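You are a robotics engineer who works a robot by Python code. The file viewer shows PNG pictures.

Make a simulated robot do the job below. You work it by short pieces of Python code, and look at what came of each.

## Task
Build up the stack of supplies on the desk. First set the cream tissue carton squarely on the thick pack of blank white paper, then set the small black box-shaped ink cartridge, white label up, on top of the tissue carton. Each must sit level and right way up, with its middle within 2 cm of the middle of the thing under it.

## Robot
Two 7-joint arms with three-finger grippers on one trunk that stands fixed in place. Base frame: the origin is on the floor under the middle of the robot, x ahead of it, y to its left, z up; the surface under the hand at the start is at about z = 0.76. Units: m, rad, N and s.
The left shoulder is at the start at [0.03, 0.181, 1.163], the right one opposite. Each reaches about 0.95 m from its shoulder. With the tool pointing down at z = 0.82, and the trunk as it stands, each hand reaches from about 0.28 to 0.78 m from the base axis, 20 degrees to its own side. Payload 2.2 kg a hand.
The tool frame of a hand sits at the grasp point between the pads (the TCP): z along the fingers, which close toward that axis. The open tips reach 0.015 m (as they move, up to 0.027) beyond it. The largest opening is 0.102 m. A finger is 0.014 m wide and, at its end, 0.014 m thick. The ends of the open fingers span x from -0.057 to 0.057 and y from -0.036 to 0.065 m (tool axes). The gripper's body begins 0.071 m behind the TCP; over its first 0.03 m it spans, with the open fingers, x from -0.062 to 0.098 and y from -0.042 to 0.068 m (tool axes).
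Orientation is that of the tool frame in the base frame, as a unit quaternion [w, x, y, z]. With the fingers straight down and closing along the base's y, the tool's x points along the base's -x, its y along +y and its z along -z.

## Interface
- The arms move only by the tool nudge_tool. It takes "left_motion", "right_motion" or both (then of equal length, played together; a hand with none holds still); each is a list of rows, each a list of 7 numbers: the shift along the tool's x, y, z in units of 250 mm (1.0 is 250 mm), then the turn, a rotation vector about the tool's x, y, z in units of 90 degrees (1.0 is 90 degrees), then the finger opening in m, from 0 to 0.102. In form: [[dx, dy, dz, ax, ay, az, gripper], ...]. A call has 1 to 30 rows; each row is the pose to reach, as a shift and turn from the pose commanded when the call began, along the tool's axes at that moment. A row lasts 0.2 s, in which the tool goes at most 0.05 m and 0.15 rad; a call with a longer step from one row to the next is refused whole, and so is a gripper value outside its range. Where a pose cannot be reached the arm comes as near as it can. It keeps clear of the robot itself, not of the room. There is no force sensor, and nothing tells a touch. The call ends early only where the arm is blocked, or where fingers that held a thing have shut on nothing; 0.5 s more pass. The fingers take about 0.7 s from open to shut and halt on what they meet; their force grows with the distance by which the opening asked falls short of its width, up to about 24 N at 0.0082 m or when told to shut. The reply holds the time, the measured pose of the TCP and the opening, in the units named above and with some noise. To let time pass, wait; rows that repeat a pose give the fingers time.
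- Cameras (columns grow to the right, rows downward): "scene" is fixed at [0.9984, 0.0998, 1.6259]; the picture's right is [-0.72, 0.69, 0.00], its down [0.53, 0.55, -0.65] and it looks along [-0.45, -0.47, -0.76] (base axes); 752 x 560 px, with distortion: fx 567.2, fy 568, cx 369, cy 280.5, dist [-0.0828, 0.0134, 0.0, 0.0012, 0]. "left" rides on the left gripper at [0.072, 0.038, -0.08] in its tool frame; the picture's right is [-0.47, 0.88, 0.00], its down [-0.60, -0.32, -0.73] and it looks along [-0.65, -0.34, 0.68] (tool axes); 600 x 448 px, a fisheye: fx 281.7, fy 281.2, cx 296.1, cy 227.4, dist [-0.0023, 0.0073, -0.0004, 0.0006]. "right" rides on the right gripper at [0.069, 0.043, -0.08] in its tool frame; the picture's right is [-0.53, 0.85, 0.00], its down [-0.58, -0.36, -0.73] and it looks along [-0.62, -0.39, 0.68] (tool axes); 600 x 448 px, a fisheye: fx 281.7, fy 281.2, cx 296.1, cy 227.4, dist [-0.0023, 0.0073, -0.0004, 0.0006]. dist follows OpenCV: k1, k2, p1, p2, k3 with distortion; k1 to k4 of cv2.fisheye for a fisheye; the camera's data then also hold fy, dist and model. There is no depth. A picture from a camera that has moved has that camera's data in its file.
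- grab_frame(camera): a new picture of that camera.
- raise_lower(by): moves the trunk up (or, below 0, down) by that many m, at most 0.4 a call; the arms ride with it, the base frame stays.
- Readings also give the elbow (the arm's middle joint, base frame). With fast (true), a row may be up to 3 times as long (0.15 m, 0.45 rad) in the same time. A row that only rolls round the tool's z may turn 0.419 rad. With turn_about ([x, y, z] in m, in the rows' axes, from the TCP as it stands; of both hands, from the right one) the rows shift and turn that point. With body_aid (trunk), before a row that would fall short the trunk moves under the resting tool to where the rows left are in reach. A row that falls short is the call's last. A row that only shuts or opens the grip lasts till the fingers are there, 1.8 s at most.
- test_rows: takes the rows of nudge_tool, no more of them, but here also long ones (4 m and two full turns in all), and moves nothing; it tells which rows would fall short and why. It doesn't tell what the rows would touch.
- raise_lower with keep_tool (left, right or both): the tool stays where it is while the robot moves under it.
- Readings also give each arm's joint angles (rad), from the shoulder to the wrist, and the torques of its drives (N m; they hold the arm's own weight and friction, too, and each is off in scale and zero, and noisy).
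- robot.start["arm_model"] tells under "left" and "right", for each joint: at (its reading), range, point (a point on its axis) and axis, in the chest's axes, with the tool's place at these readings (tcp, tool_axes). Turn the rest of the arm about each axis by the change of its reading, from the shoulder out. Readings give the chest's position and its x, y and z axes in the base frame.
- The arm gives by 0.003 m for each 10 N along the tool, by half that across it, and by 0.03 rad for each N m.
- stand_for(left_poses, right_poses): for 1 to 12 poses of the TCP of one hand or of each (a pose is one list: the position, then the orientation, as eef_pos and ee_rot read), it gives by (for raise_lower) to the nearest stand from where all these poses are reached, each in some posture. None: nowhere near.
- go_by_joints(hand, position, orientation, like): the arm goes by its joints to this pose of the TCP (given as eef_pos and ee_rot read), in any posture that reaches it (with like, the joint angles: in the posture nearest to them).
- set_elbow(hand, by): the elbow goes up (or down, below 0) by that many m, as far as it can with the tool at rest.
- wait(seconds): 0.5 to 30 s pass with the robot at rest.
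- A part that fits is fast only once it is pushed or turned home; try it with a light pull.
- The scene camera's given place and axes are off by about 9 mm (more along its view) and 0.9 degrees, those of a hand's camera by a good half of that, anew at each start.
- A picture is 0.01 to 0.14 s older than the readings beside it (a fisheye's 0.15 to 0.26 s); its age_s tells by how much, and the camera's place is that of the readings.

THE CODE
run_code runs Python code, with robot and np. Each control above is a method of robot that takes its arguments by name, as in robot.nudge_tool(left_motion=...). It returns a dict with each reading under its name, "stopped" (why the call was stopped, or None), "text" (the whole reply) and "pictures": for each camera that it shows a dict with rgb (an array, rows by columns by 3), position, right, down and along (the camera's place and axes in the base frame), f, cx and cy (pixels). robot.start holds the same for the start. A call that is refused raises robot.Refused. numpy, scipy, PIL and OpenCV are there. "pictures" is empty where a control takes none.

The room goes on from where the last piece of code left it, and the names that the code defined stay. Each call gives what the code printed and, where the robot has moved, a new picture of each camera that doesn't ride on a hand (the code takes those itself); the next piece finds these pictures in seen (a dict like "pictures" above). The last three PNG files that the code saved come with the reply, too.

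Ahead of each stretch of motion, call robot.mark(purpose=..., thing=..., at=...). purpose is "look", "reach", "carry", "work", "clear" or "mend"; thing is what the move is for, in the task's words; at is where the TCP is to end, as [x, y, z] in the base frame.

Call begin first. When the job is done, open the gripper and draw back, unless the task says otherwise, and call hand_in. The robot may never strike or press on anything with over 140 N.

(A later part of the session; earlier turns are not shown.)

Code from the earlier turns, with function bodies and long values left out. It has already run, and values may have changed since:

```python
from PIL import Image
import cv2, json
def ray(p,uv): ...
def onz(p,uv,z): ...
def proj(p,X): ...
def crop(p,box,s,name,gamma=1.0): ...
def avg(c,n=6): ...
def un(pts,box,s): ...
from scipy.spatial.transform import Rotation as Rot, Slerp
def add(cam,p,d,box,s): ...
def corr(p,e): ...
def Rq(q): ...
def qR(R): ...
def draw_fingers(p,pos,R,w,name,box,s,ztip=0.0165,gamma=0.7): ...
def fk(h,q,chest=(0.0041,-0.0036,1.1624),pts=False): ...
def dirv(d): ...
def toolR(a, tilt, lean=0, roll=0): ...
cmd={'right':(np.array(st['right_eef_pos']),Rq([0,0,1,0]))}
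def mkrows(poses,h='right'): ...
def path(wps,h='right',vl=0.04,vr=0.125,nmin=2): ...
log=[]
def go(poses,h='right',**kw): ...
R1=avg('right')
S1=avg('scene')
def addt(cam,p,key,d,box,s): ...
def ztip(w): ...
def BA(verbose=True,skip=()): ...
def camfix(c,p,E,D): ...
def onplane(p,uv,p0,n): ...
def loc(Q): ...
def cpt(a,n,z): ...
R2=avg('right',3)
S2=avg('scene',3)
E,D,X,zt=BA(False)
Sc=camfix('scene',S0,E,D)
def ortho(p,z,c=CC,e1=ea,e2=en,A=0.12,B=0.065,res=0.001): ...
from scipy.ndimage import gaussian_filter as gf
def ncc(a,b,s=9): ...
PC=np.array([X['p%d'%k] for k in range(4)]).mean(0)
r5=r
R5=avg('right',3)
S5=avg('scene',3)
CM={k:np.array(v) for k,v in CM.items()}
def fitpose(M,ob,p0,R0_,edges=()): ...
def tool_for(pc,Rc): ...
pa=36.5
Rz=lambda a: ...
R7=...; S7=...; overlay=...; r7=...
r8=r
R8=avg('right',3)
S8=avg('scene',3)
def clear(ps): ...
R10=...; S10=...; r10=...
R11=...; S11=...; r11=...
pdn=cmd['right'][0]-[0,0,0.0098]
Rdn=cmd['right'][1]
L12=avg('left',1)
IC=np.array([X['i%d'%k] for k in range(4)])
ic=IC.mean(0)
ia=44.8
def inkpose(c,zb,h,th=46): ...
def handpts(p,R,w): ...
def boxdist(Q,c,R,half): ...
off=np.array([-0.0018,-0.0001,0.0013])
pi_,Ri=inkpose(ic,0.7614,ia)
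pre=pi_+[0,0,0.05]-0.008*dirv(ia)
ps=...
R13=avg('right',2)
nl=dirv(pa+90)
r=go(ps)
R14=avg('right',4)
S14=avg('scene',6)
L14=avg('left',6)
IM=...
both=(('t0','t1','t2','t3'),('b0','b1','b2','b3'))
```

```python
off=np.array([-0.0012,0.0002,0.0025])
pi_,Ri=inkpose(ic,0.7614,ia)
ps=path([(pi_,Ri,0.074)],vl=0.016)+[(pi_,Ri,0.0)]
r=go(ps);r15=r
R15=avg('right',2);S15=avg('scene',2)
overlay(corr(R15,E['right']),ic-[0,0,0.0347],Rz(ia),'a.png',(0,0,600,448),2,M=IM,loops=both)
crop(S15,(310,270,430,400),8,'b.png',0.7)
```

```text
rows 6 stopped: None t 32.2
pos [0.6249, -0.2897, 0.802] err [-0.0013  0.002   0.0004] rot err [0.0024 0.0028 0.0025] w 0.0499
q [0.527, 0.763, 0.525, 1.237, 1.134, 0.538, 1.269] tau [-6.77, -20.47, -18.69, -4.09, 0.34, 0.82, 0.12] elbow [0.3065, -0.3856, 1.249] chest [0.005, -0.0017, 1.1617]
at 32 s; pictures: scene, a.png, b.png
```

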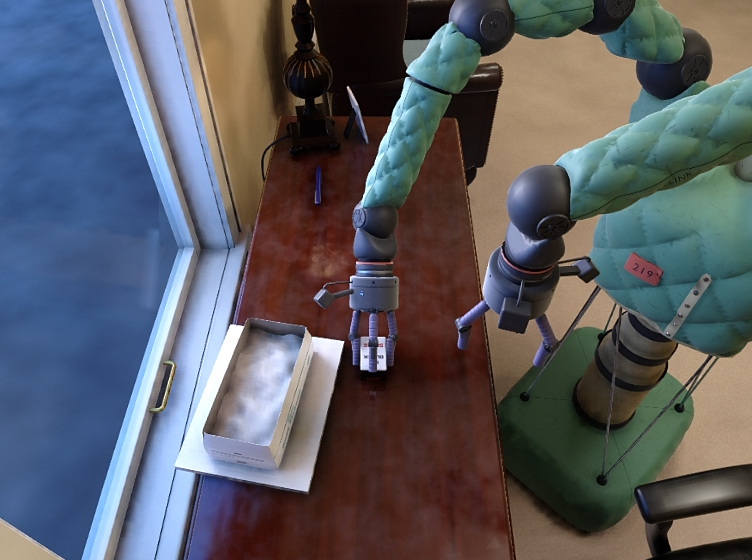

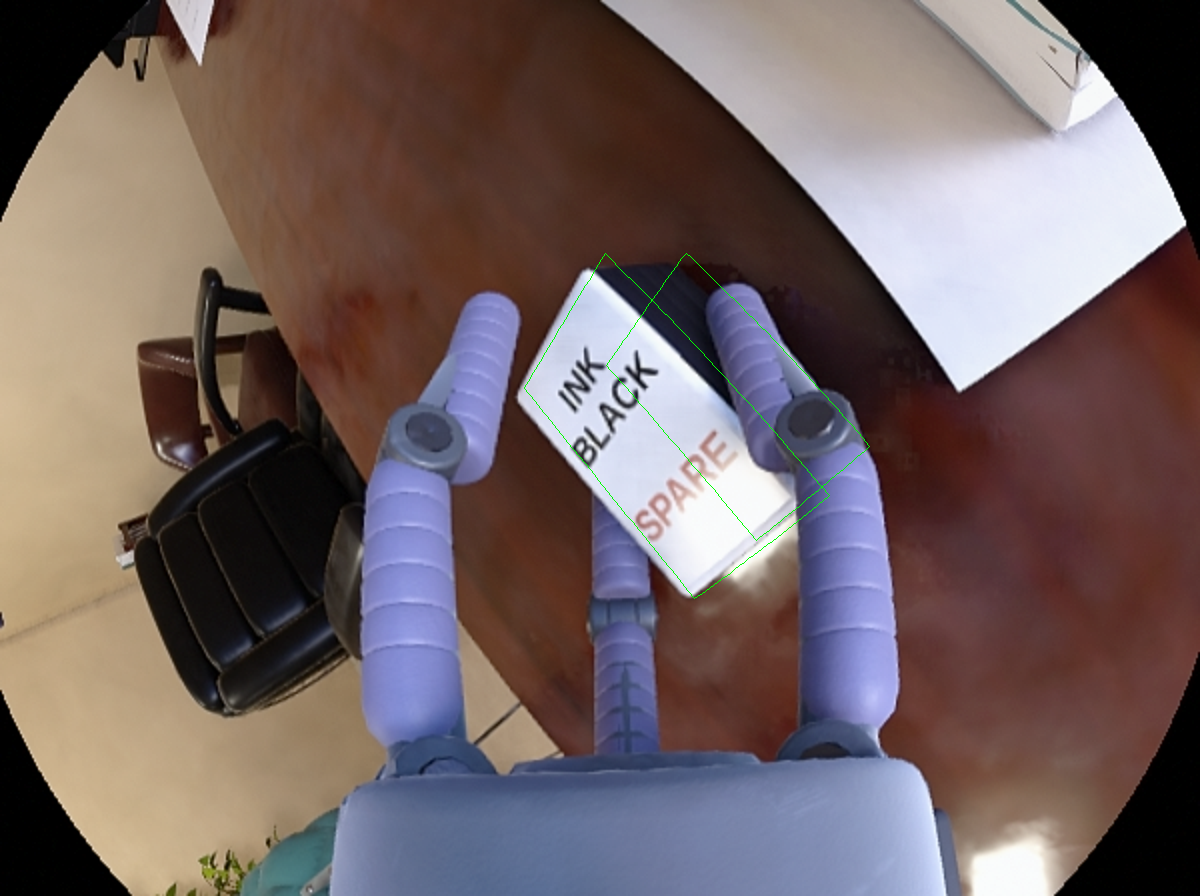

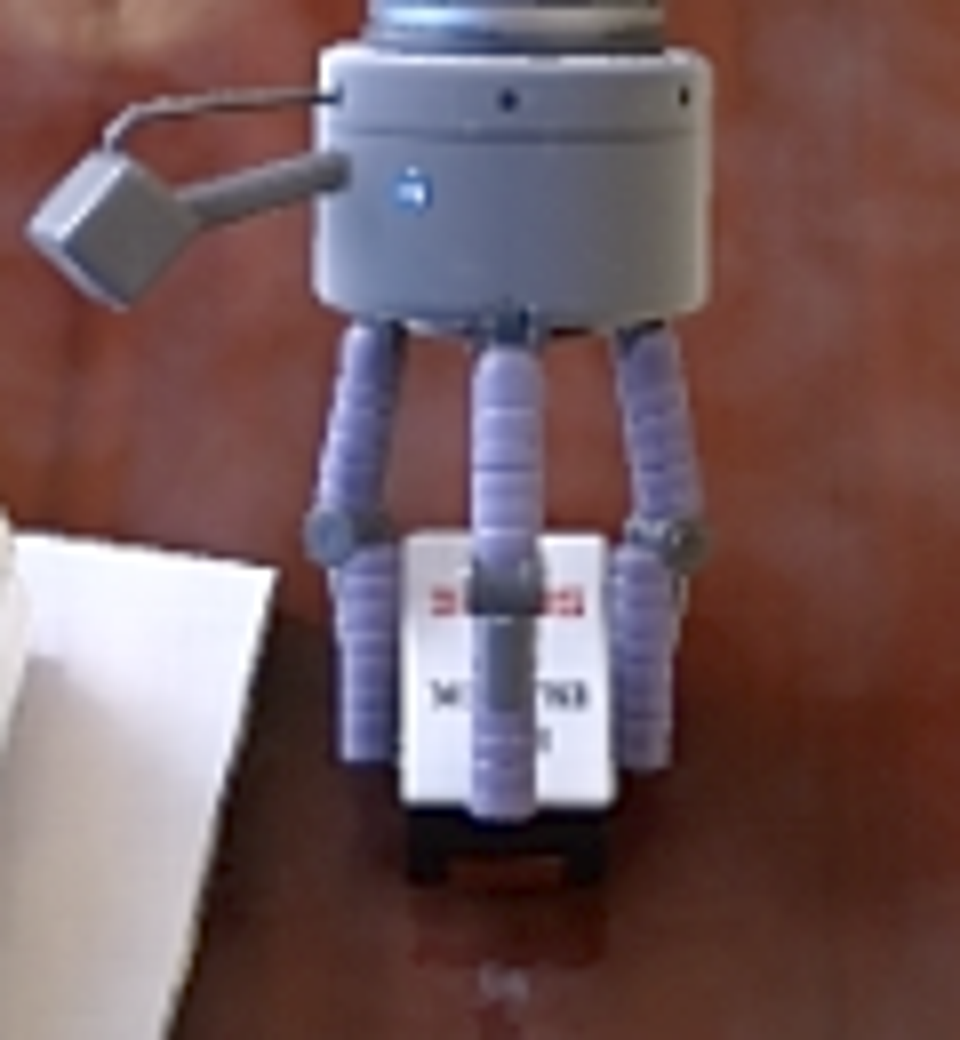

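```python
pairs=[(S1,R1,np.array([0.2502,-0.4784,0.7614]),Rz(135.25),log[0]),(S2,R2,np.array([0.2502,-0.4784,0.7614]),Rz(135.25),log[1]),
(S5,R5,np.array([0.26,-0.476,0.8303]),Rot.from_euler('ZYX',[141.18,.344,4.15],degrees=True),r5),
(S7,R7,np.array([0.3838,-0.4648,0.7614]),Rz(114.3),r7),(S8,R8,np.array([0.3838,-0.4648,0.7614]),Rz(114.3),r8),
(S10,R10,np.array([0.5548,-0.4932,0.7855]),Rot.from_euler('ZYX',[60.34,.26,.37],degrees=True),r10),(S11,R11,PC+[0,0,0.009],Rz(pa),r11)]
ga,gb=np.meshgrid(np.arange(-0.1,0.1001,0.002),np.arange(-0.05,0.0501,0.002))
def samp(p,pc,Rc,h,rr):
    Ql=np.stack([ga,gb,h+0*ga],-1).reshape(-1,3);Q=pc+Rc.apply(Ql)
    uv=proj(p,Q).reshape(ga.shape+(2,)).astype(np.float32)
    I=cv2.remap(p['rgb'].astype(np.float32),uv[...,0],uv[...,1],cv2.INTER_LINEAR)
    o=Rc.inv().apply(p['position']-pc);T=Ql+(o-Ql)*((0.073-Ql[:,2])/(o[2]-Ql[:,2]))[:,None]
    m=(abs(T[:,0])<0.103)&(abs(T[:,1])<0.047)
    Hq,rad=handpts(np.array(rr['right_eef_pos'])-off,Rq(rr['right_ee_rot']),rr['right_gripper_width'])
    if p['model']=='fisheye': Hq,rad=Hq[:33],rad[:33]
    d=Q-p['position'];L=np.linalg.norm(d,axis=1);d/=L[:,None];v=Hq-p['position'];t=d@v.T
    m&=~(((v*v).sum(1)-t*t<(rad+0.004)**2)&(t<L[:,None]+0.01)).any(1)
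    m=m.reshape(ga.shape)&(uv[...,1]>2)&(I.max(2)<250)
    return np.log(I+5),m
hs=np.arange(0.022,0.058,0.001);V=[]
for h in hs:
    num=0;den=0
    for S_,R_,pc_,Rc_,rr in pairs:
        a,ma=samp(corr(S_,E['scene']),pc_,Rc_,h,rr);b,mb=samp(corr(R_,E['right']),pc_,Rc_,h,rr)
        m=(ma&mb).astype(float)[...,None]
        f=lambda x,s:gf(x*m,(s,s,0))/(gf(m,(s,s,0))+1e-6)
        a=(f(a,0.8)-f(a,3.5))*m;b=(f(b,0.8)-f(b,3.5))*m
        g=lambda x:gf(x.sum(2),3.2)
        w=g(m)**2;num=num+w*g(a*b)/np.sqrt(g(a*a)*g(b*b)+1e-12);den=den+w
    V.append(num/(den+0.3))
V=np.array(V);Hm=hs[V.argmax(0)]
print('x',(ga[0,20:81:4]*1000).round().astype(int))
for j in range(5,46,4): print(int(round(gb[j,0]*1000)),(Hm[j,20:81:4]*1000).round().astype(int),(V.max(0)[j,20:81:4]*10).round().astype(int))
Image.fromarray(cv2.applyColorMap(np.clip((Hm-0.025)/0.025*255,0,255).astype(np.uint8),cv2.COLORMAP_JET)[::-1,:,::-1]).resize((1010,510),Image.NEAREST).save('a.png')
```

```text
x [-60 -52 -44 -36 -28 -20 -12  -4   4  12  20  28  36  44  52  60]
-40 [36 27 27 23 31 30 22 22 32 36 36 37 29 30 34 25] [6 5 5 4 4 5 7 7 7 8 7 6 5 5 5 5]
-32 [36 36 32 31 26 30 34 37 37 38 41 38 37 34 50 37] [7 5 4 3 2 3 5 6 6 6 6 6 6 5 5 4]
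-24 [37 39 35 39 24 29 56 31 54 49 41 41 37 35 38 37] [7 6 4 3 2 2 3 5 5 5 6 7 6 6 6 6]
-16 [34 35 34 40 40 37 37 31 35 37 39 38 36 36 36 36] [5 6 6 6 5 4 3 5 4 4 6 7 7 7 6 6]
-8 [26 32 34 34 34 36 35 32 33 36 36 37 36 35 33 34] [6 7 7 6 7 7 6 6 5 5 7 8 8 7 6 6]
0 [31 31 31 31 33 33 31 30 30 34 36 36 36 35 33 32] [7 7 7 7 8 7 6 6 6 5 6 8 8 7 6 7]
8 [35 32 31 31 33 33 31 29 30 32 34 35 37 38 35 31] [8 7 7 7 8 7 7 7 7 5 4 6 6 7 7 8]
16 [36 38 31 33 33 33 32 30 30 32 35 34 35 35 33 31] [8 7 6 7 8 8 7 7 6 5 5 7 7 8 8 9]
24 [35 36 35 33 32 32 32 32 35 39 36 33 33 34 33 32] [7 7 7 7 8 8 7 6 6 6 7 8 8 8 9 9]
32 [35 35 34 33 32 32 33 33 42 42 42 30 32 33 33 32] [6 7 7 7 7 7 7 6 6 8 8 7 7 8 8 8]
40 [29 29 29 30 30 33 35 35 40 41 41 41 30 33 33 31] [3 3 4 4 4 4 5 5 6 8 9 8 7 7 8 7]
at 32 s; pictures: a.png
```

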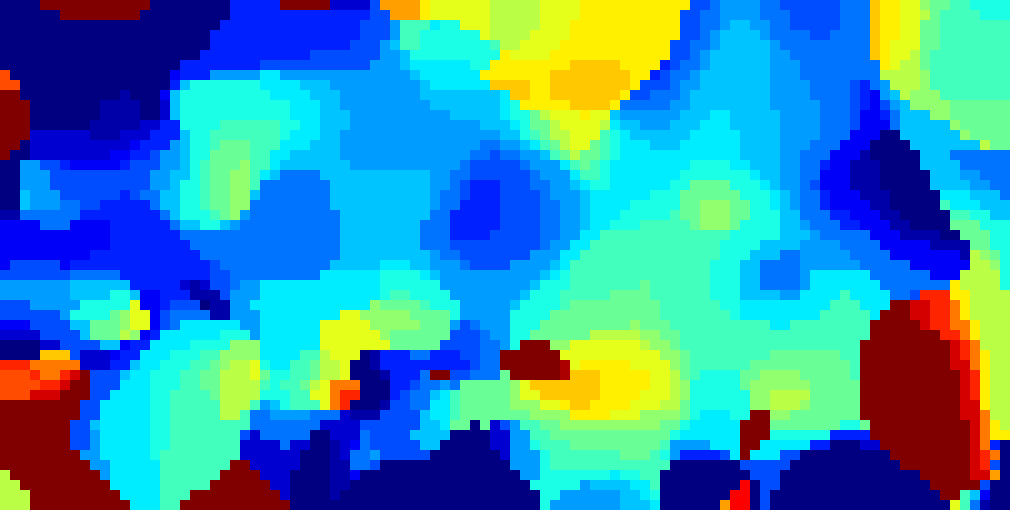

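```python
pc,Rc=fitpose(CM,[(Sc,dict(t3=(524,48),t0=(882,99),t1=(657,817),t2=(254,738),b1=(708,957)),(160,310),6),(corr(L14,E['left']),dict(t0=(137,533),t3=(112,716),t2=(778,890),b1=(940,533)),(140,170),6)],PC,Rz(pa))
KC=pc.copy();print('carton',pc,Rc.as_euler('ZYX',degrees=True),'vs paper',pc-PC)
pk,Rk=fitpose(IM,[(Sc,dict(t0=(403,533),t1=(608,533),t2=(612,807),t3=(400,805)),(310,270),8),(corr(R15,E['right']),dict(t1=(688,603),t2=(515,399),t3=(588,266)),(0,0),2)],ic-[0,0,0.0347],Rz(ia));print(pk,Rk.as_euler('ZYX',degrees=True))
pk[2]=0.7614;Rk=Rz(Rk.as_euler('ZYX',degrees=True)[0])
off=np.array([-0.0013,0.0006,0.0016])
pt=cmd['right'][0]+off;Rt=cmd['right'][1];rel_p=Rt.inv().apply(pk-pt);rel_R=Rt.inv()*Rk
def at(xy,z,h): return tool_for(np.array([xy[0],xy[1],z]),Rz(h))+(0,)
ps=path([at(pk,0.82,ia),at(pk+0.25*(KC-pk),0.868,42),at(pk+0.85*(KC-pk),0.868,37),at(KC,0.848,pa),at(KC,0.818,pa)],vl=0.024)
walls=[(KC+Rz(pa).apply([0,s*0.055,0.0365]),[0.113,0.003,0.0365]) for s in(-1,1)]+[(KC+Rz(pa).apply([s*0.111,0,0.0365]),[0.003,0.057,0.0365]) for s in(-1,1)]
G=np.array([[x,y,z] for x in np.linspace(-.035,.035,8) for y in np.linspace(-.0225,.0225,6) for z in (0,0.017,0.035)])
cl=[]
for p,R,g in ps:
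    Q,rad=handpts(p,R,0.05);Q=np.r_[Q,p+off+R.apply(rel_p+rel_R.apply(G))];rad=np.r_[rad,np.zeros(len(G))]
    cl.append(min((boxdist(Q,c,Rz(pa),h)-rad).min() for c,h in walls))
print(np.round(cl,3))
t=robot.test_rows(right_motion=mkrows(ps+[at(KC,0.80,pa)]))['text'];print(t)
if t.startswith('every') and min(cl)>0.011:
    robot.mark(purpose='carry',thing='black ink cartridge',at=list(at(KC,0.808,pa)[0]+off))
    r=go(ps);r16=r
    R16=avg('right',2);S16=avg('scene',2)
    overlay(corr(R16,E['right']),np.r_[KC[:2],0.818],Rz(pa),'a.png',(0,0,600,448),2,M=IM,loops=both)
    overlay(corr(S16,E['scene']),np.r_[KC[:2],0.818],Rz(pa),'b.png',(160,290,360,490),6,M=IM,gamma=1.2)
```

```text
resid [ 0.3 -0.3 -0.4  0.3  0.2  0.4 -0.2  0.8  0.4  0.4 -0.8 -0.2 -0.4 -0.  -0.4  0.2 -0.3  0.7]
carton [ 0.8065 -0.3621  0.7713] [35.9809  0.0435 -0.121 ] vs paper [ 0.0016 -0.0014  0.0004]
resid [ 0.4 -0.2  0.1 -0.2  0.6 -0.7  0.5 -0.4 -0.1 -0.2  0.2  0.2  0.1 -0.6]
[ 0.6213 -0.2907  0.7622] [46.5428 -0.3612 -0.3263]
[0.048 0.062 0.063 0.066 0.06  0.051 0.041 0.03  0.024 0.024 0.024 0.024 0.027 0.016 0.012 0.012]
every row is in reach
rows 16 stopped: None t 36.0
pos [0.8106, -0.3656, 0.8605] err [-0.0006 -0.0018  0.0023] rot err [ 0.0026 -0.0018 -0.0021] w 0.0499
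q [0.449, 1.34, -0.007, 0.595, 0.6, 0.768, 2.145] tau [-9.38, -26.36, -23.28, -5.96, 1.21, -0.16, -0.02] elbow [0.367, -0.3487, 1.1555] chest [0.0051, -0.0023, 1.161]
at 36 s; pictures: scene, a.png, b.png
```

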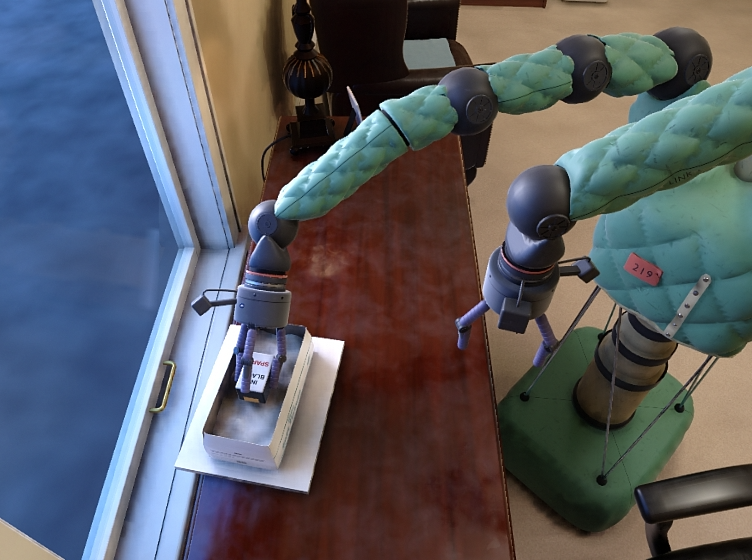

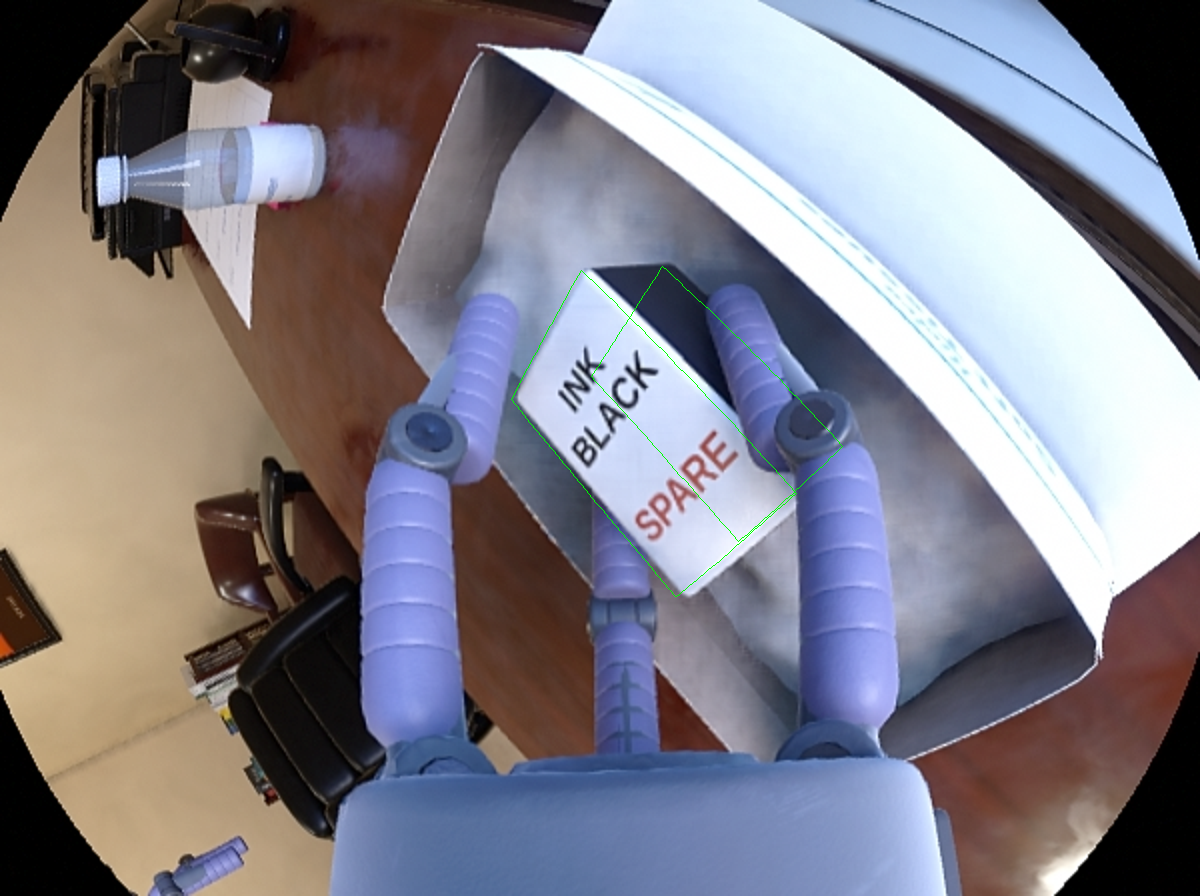

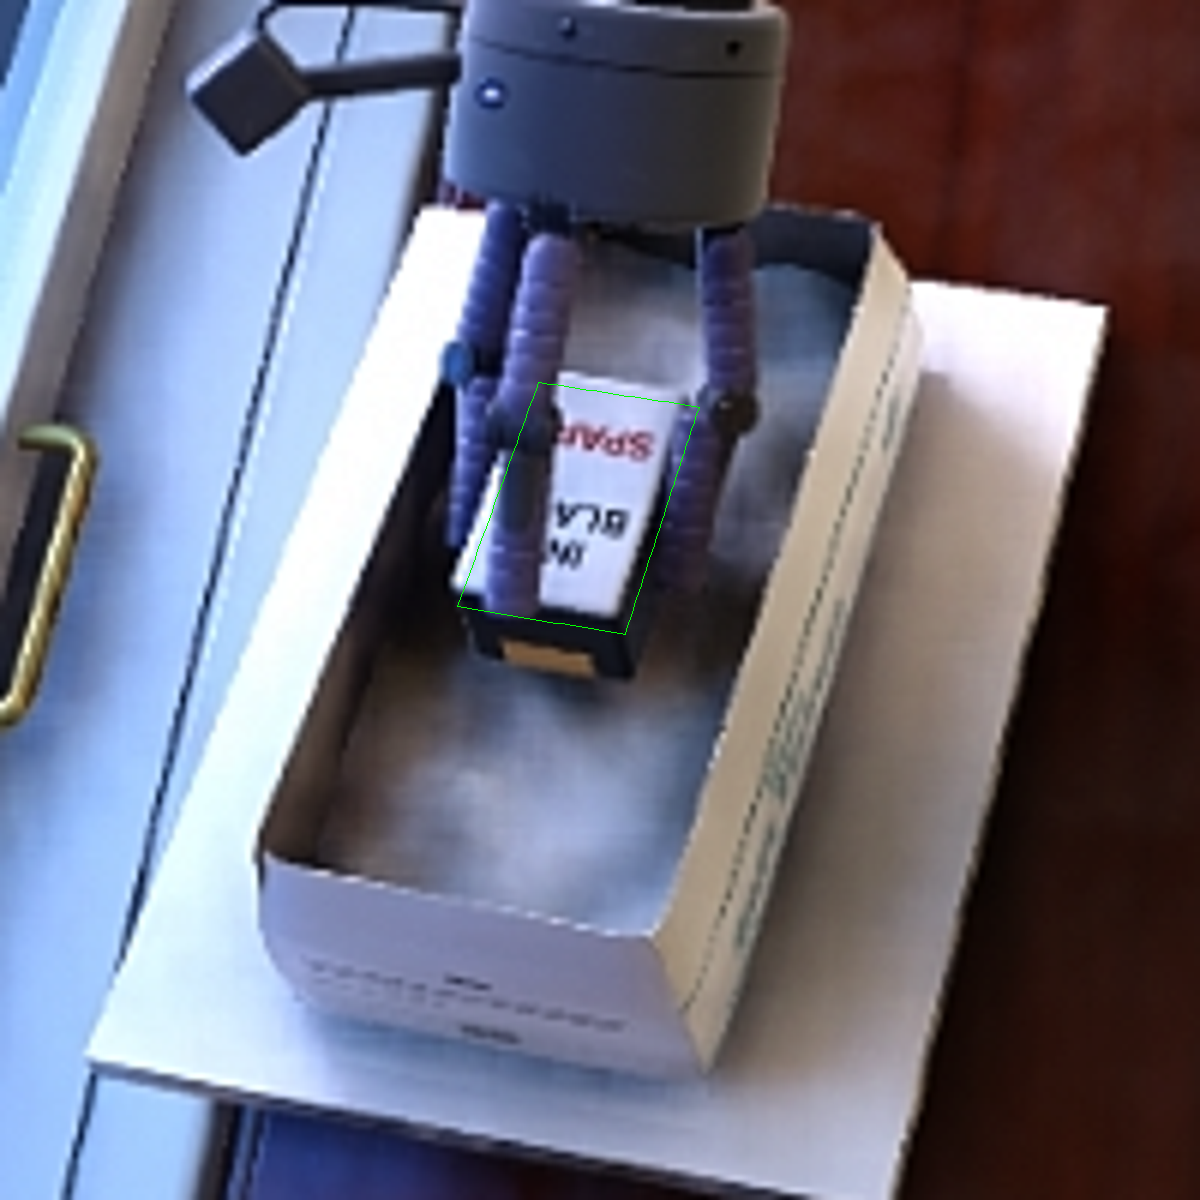

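```python
K2=KC+0.002*dirv(pa+90)+0.002*dirv(pa)
for z in [0.810,0.807,0.804]:
    r=go(path([at(K2,z,pa)],vl=0.005,nmin=1))
    if r['right_joint torques'][1]>-23.6 or r['stopped']: break
print('z',z)
R17=avg('right',2);S17=avg('scene',2)
overlay(corr(R17,E['right']),np.r_[KC[:2],z],Rz(pa),'a.png',(0,0,600,448),2,M=IM,loops=both)
overlay(corr(S17,E['scene']),np.r_[KC[:2],z],Rz(pa),'b.png',(160,290,360,490),6,M=IM,gamma=1.0)
```

```text
rows 2 stopped: None t 37.6
pos [0.8115, -0.3608, 0.8519] err [-0.0001  0.0002  0.0017] rot err [ 0.0037 -0.0021  0.0004] w 0.0499
q [0.445, 1.361, -0.007, 0.583, 0.602, 0.761, 2.143] tau [-9.16, -25.78, -24.08, -6.04, 1.09, -0.05, 0.02] elbow [0.3686, -0.3466, 1.1461] chest [0.005, -0.0023, 1.161]
rows 1 stopped: None t 38.1
pos [0.8103, -0.3594, 0.848] err [-0.0013  0.0016  0.0008] rot err [ 0.0037 -0.0021  0.0004] w 0.0499
q [0.445, 1.372, -0.009, 0.574, 0.604, 0.761, 2.142] tau [-9.11, -26.26, -23.91, -5.82, 1.22, -0.05, -0.03] elbow [0.3655, -0.3471, 1.1453] chest [0.0052, -0.0023, 1.1609]
rows 1 stopped: None t 38.9
pos [0.8109, -0.3597, 0.8442] err [-0.0007  0.0013 -0.    ] rot err [ 0.0037 -0.0021  0.0004] w 0.0499
q [0.447, 1.384, -0.012, 0.564, 0.602, 0.764, 2.142] tau [-9.09, -26.15, -23.6, -5.98, 1.09, 0.1, -0.01] elbow [0.3699, -0.347, 1.1411] chest [0.0051, -0.0023, 1.161]
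z 0.804
at 39 s; pictures: scene, a.png, b.png
```

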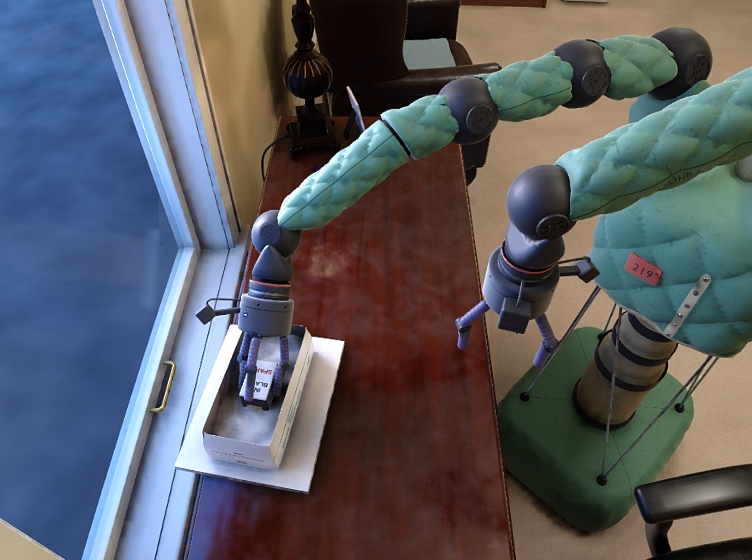

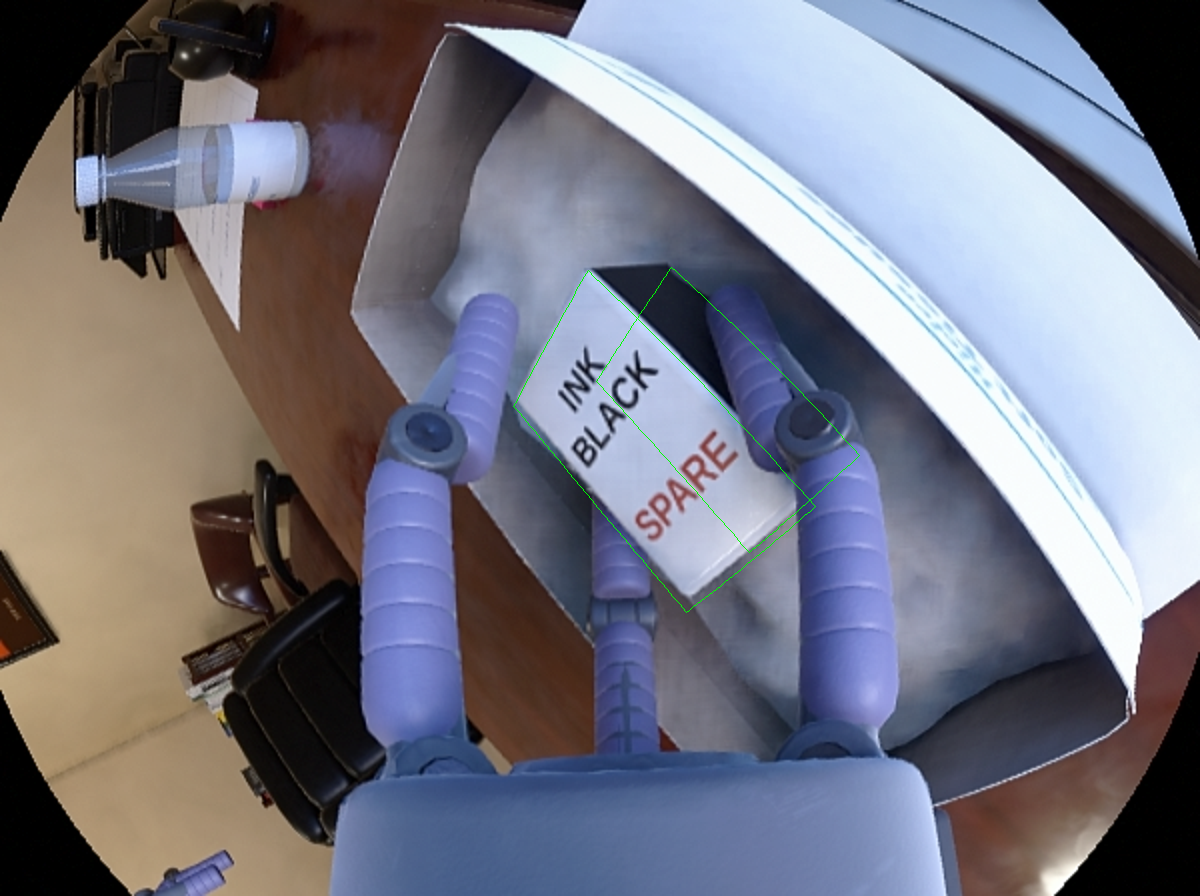

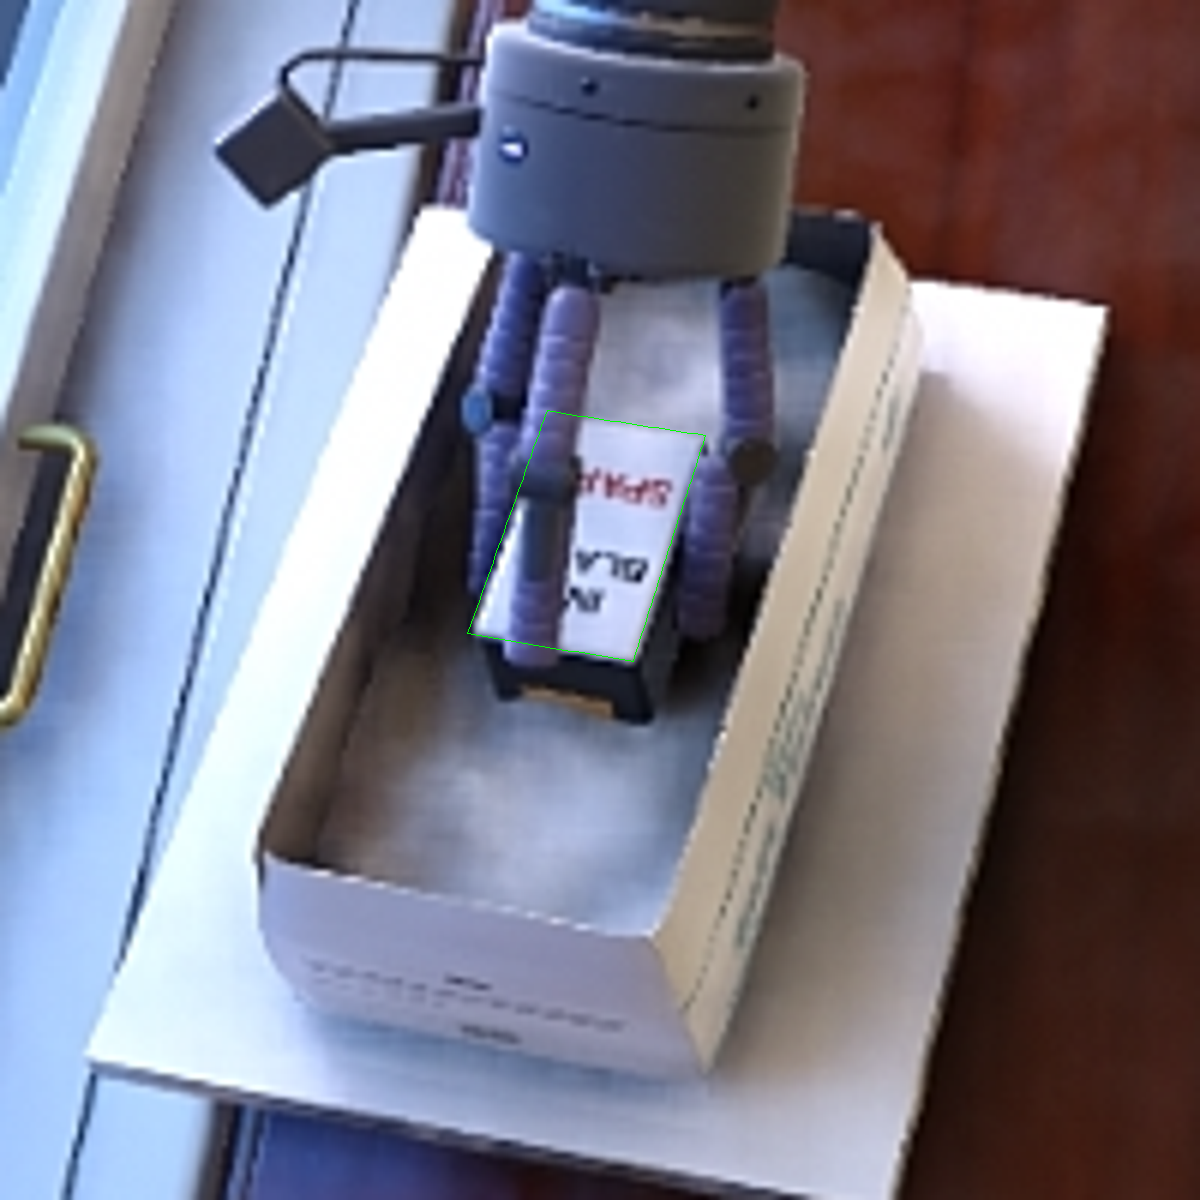

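```python
R17=avg('right',8);S17=avg('scene',8)
def side(ps_,box,s,name,gamma=0.6):
    Image.fromarray(np.hstack([np.array(Image.fromarray((255*(p['rgb']/255.)**gamma).astype(np.uint8)).crop(box).resize(((box[2]-box[0])*s,(box[3]-box[1])*s),Image.BICUBIC)) for p in ps_])).save(name)
side([R16,R17],(280,100,460,280),4,'a.png',0.55);side([S16,S17],(220,350,300,430),9,'b.png')
for z in [0.804,0.80,0.79,0.78,0.773]:
    p,R,g=at(K2,z,pa)
    for w in (0.05,0.06):
        Q,rad=handpts(p,R,w);print(z,w,[round((boxdist(Q,c,Rz(pa),h)-rad).min(),3) for c,h in walls])
    print(robot.test_rows(right_motion=mkrows([(p,R,g)]))['text'])
```

```text
0.804 0.05 [np.float64(0.009), np.float64(0.009), np.float64(0.03), np.float64(0.058)]
0.804 0.06 [np.float64(0.005), np.float64(0.005), np.float64(0.03), np.float64(0.056)]
every row is in reach
0.8 0.05 [np.float64(0.009), np.float64(0.009), np.float64(0.027), np.float64(0.058)]
0.8 0.06 [np.float64(0.005), np.float64(0.005), np.float64(0.027), np.float64(0.056)]
every row is in reach
0.79 0.05 [np.float64(0.009), np.float64(0.004), np.float64(0.02), np.float64(0.057)]
0.79 0.06 [np.float64(0.005), np.float64(0.004), np.float64(0.02), np.float64(0.055)]
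every row is in reach
0.78 0.05 [np.float64(0.009), np.float64(-0.005), np.float64(0.015), np.float64(0.057)]
0.78 0.06 [np.float64(0.005), np.float64(-0.005), np.float64(0.015), np.float64(0.055)]
every row is in reach
0.773 0.05 [np.float64(0.009), np.float64(-0.012), np.float64(0.012), np.float64(0.057)]
0.773 0.06 [np.float64(0.005), np.float64(-0.012), np.float64(0.012), np.float64(0.055)]
every row is in reach
at 39 s; pictures: scene, a.png, b.png
```

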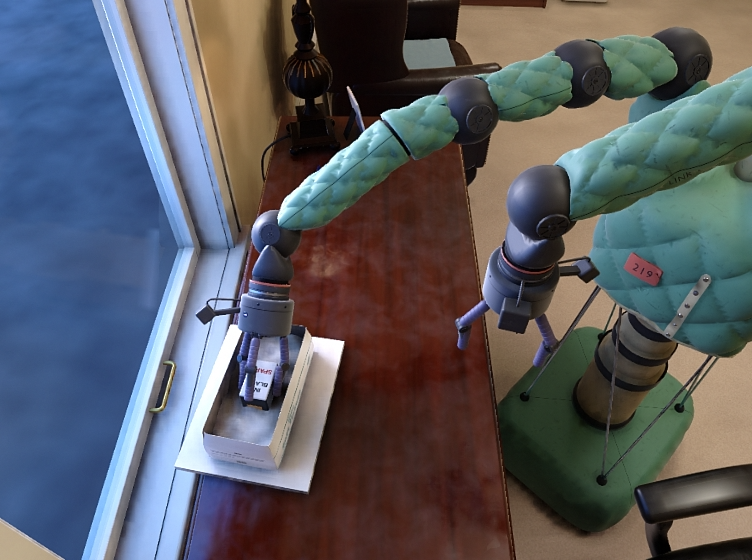

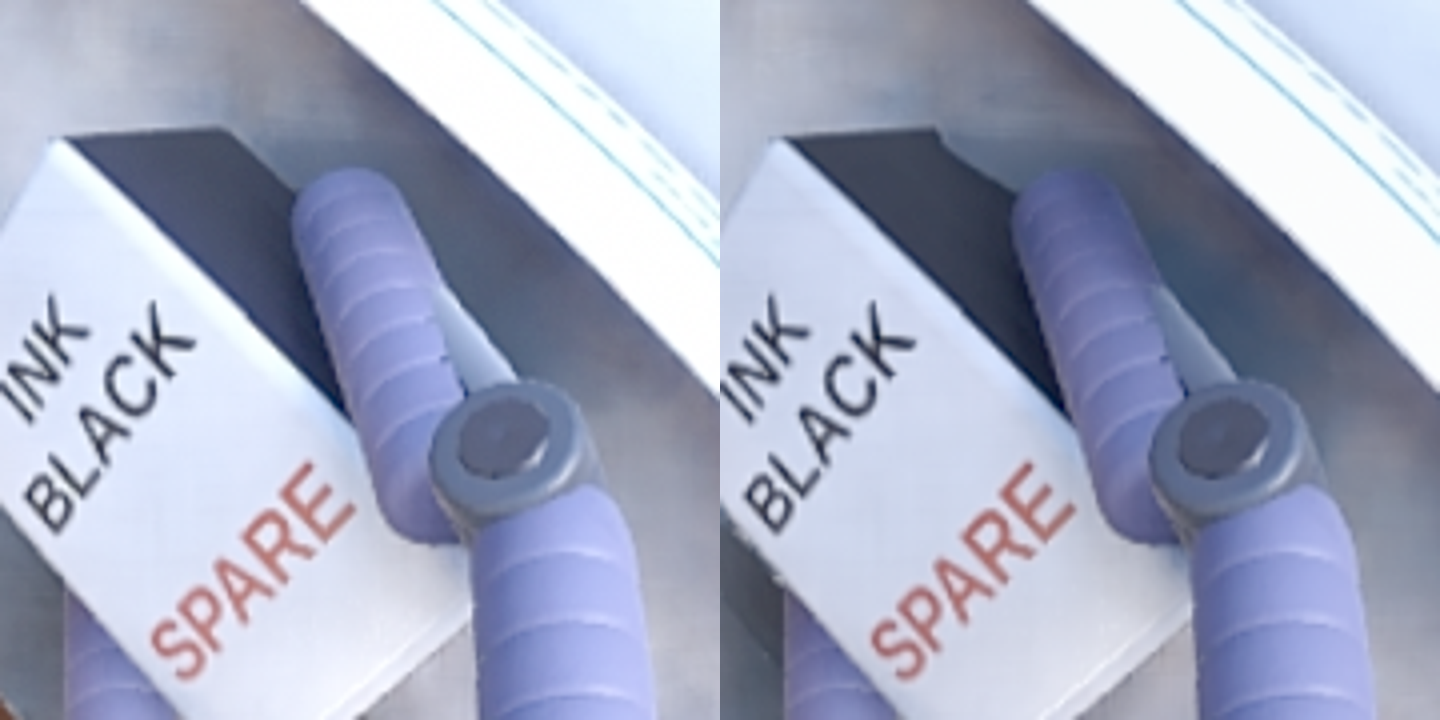

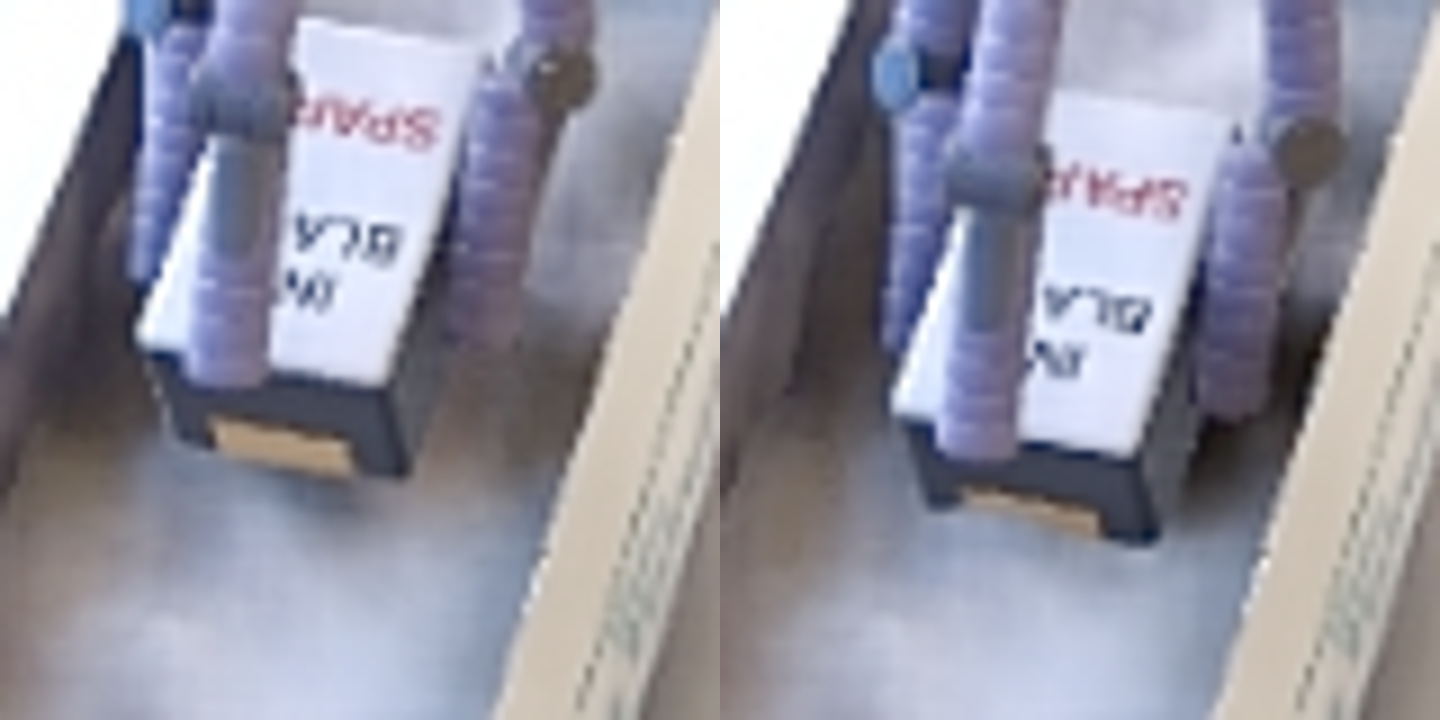

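```python
for z in [0.800,0.796,0.792]:
    r=go(path([at(K2,z,pa)],vl=0.005,nmin=1))
    if r['right_joint torques'][1]>-24.0 or r['stopped']: break
print('z',z)
R18=avg('right',3);S18=avg('scene',3);L18=avg('left',3)
overlay(corr(R18,E['right']),np.r_[KC[:2],z],Rz(pa),'a.png',(0,0,600,448),2,M=IM,loops=both)
side([S17,S18],(220,350,300,430),9,'b.png')
crop(L18,(100,170,340,370),5,'c.png',0.8)
```

```text
rows 1 stopped: None t 39.6
pos [0.8105, -0.3588, 0.8405] err [-0.0011  0.0022  0.0003] rot err [ 0.0031 -0.0025  0.0023] w 0.0499
q [0.449, 1.393, -0.014, 0.557, 0.604, 0.764, 2.138] tau [-8.24, -25.93, -24.23, -6.72, 1.09, -0.04, 0.07] elbow [0.3689, -0.3461, 1.1369] chest [0.0052, -0.0023, 1.161]
rows 1 stopped: None t 40.1
pos [0.8117, -0.3593, 0.8363] err [0.0001 0.0017 0.0001] rot err [ 0.0031 -0.0025  0.0023] w 0.0499
q [0.452, 1.407, -0.017, 0.546, 0.606, 0.766, 2.136] tau [-8.6, -26.02, -23.02, -6.28, 1.25, -0.1, 0.13] elbow [0.3678, -0.3432, 1.1311] chest [0.0052, -0.0023, 1.1609]
rows 1 stopped: None t 40.7
pos [0.8106, -0.3591, 0.8328] err [-0.001   0.0019  0.0006] rot err [ 0.0048 -0.0006  0.0033] w 0.0499
q [0.454, 1.417, -0.019, 0.538, 0.606, 0.768, 2.135] tau [-8.21, -26.6, -24.06, -6.06, 1.3, -0.16, -0.08] elbow [0.3696, -0.3447, 1.1306] chest [0.0052, -0.0023, 1.1609]
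z 0.792
at 41 s; pictures: scene, a.png, b.png, c.png
```

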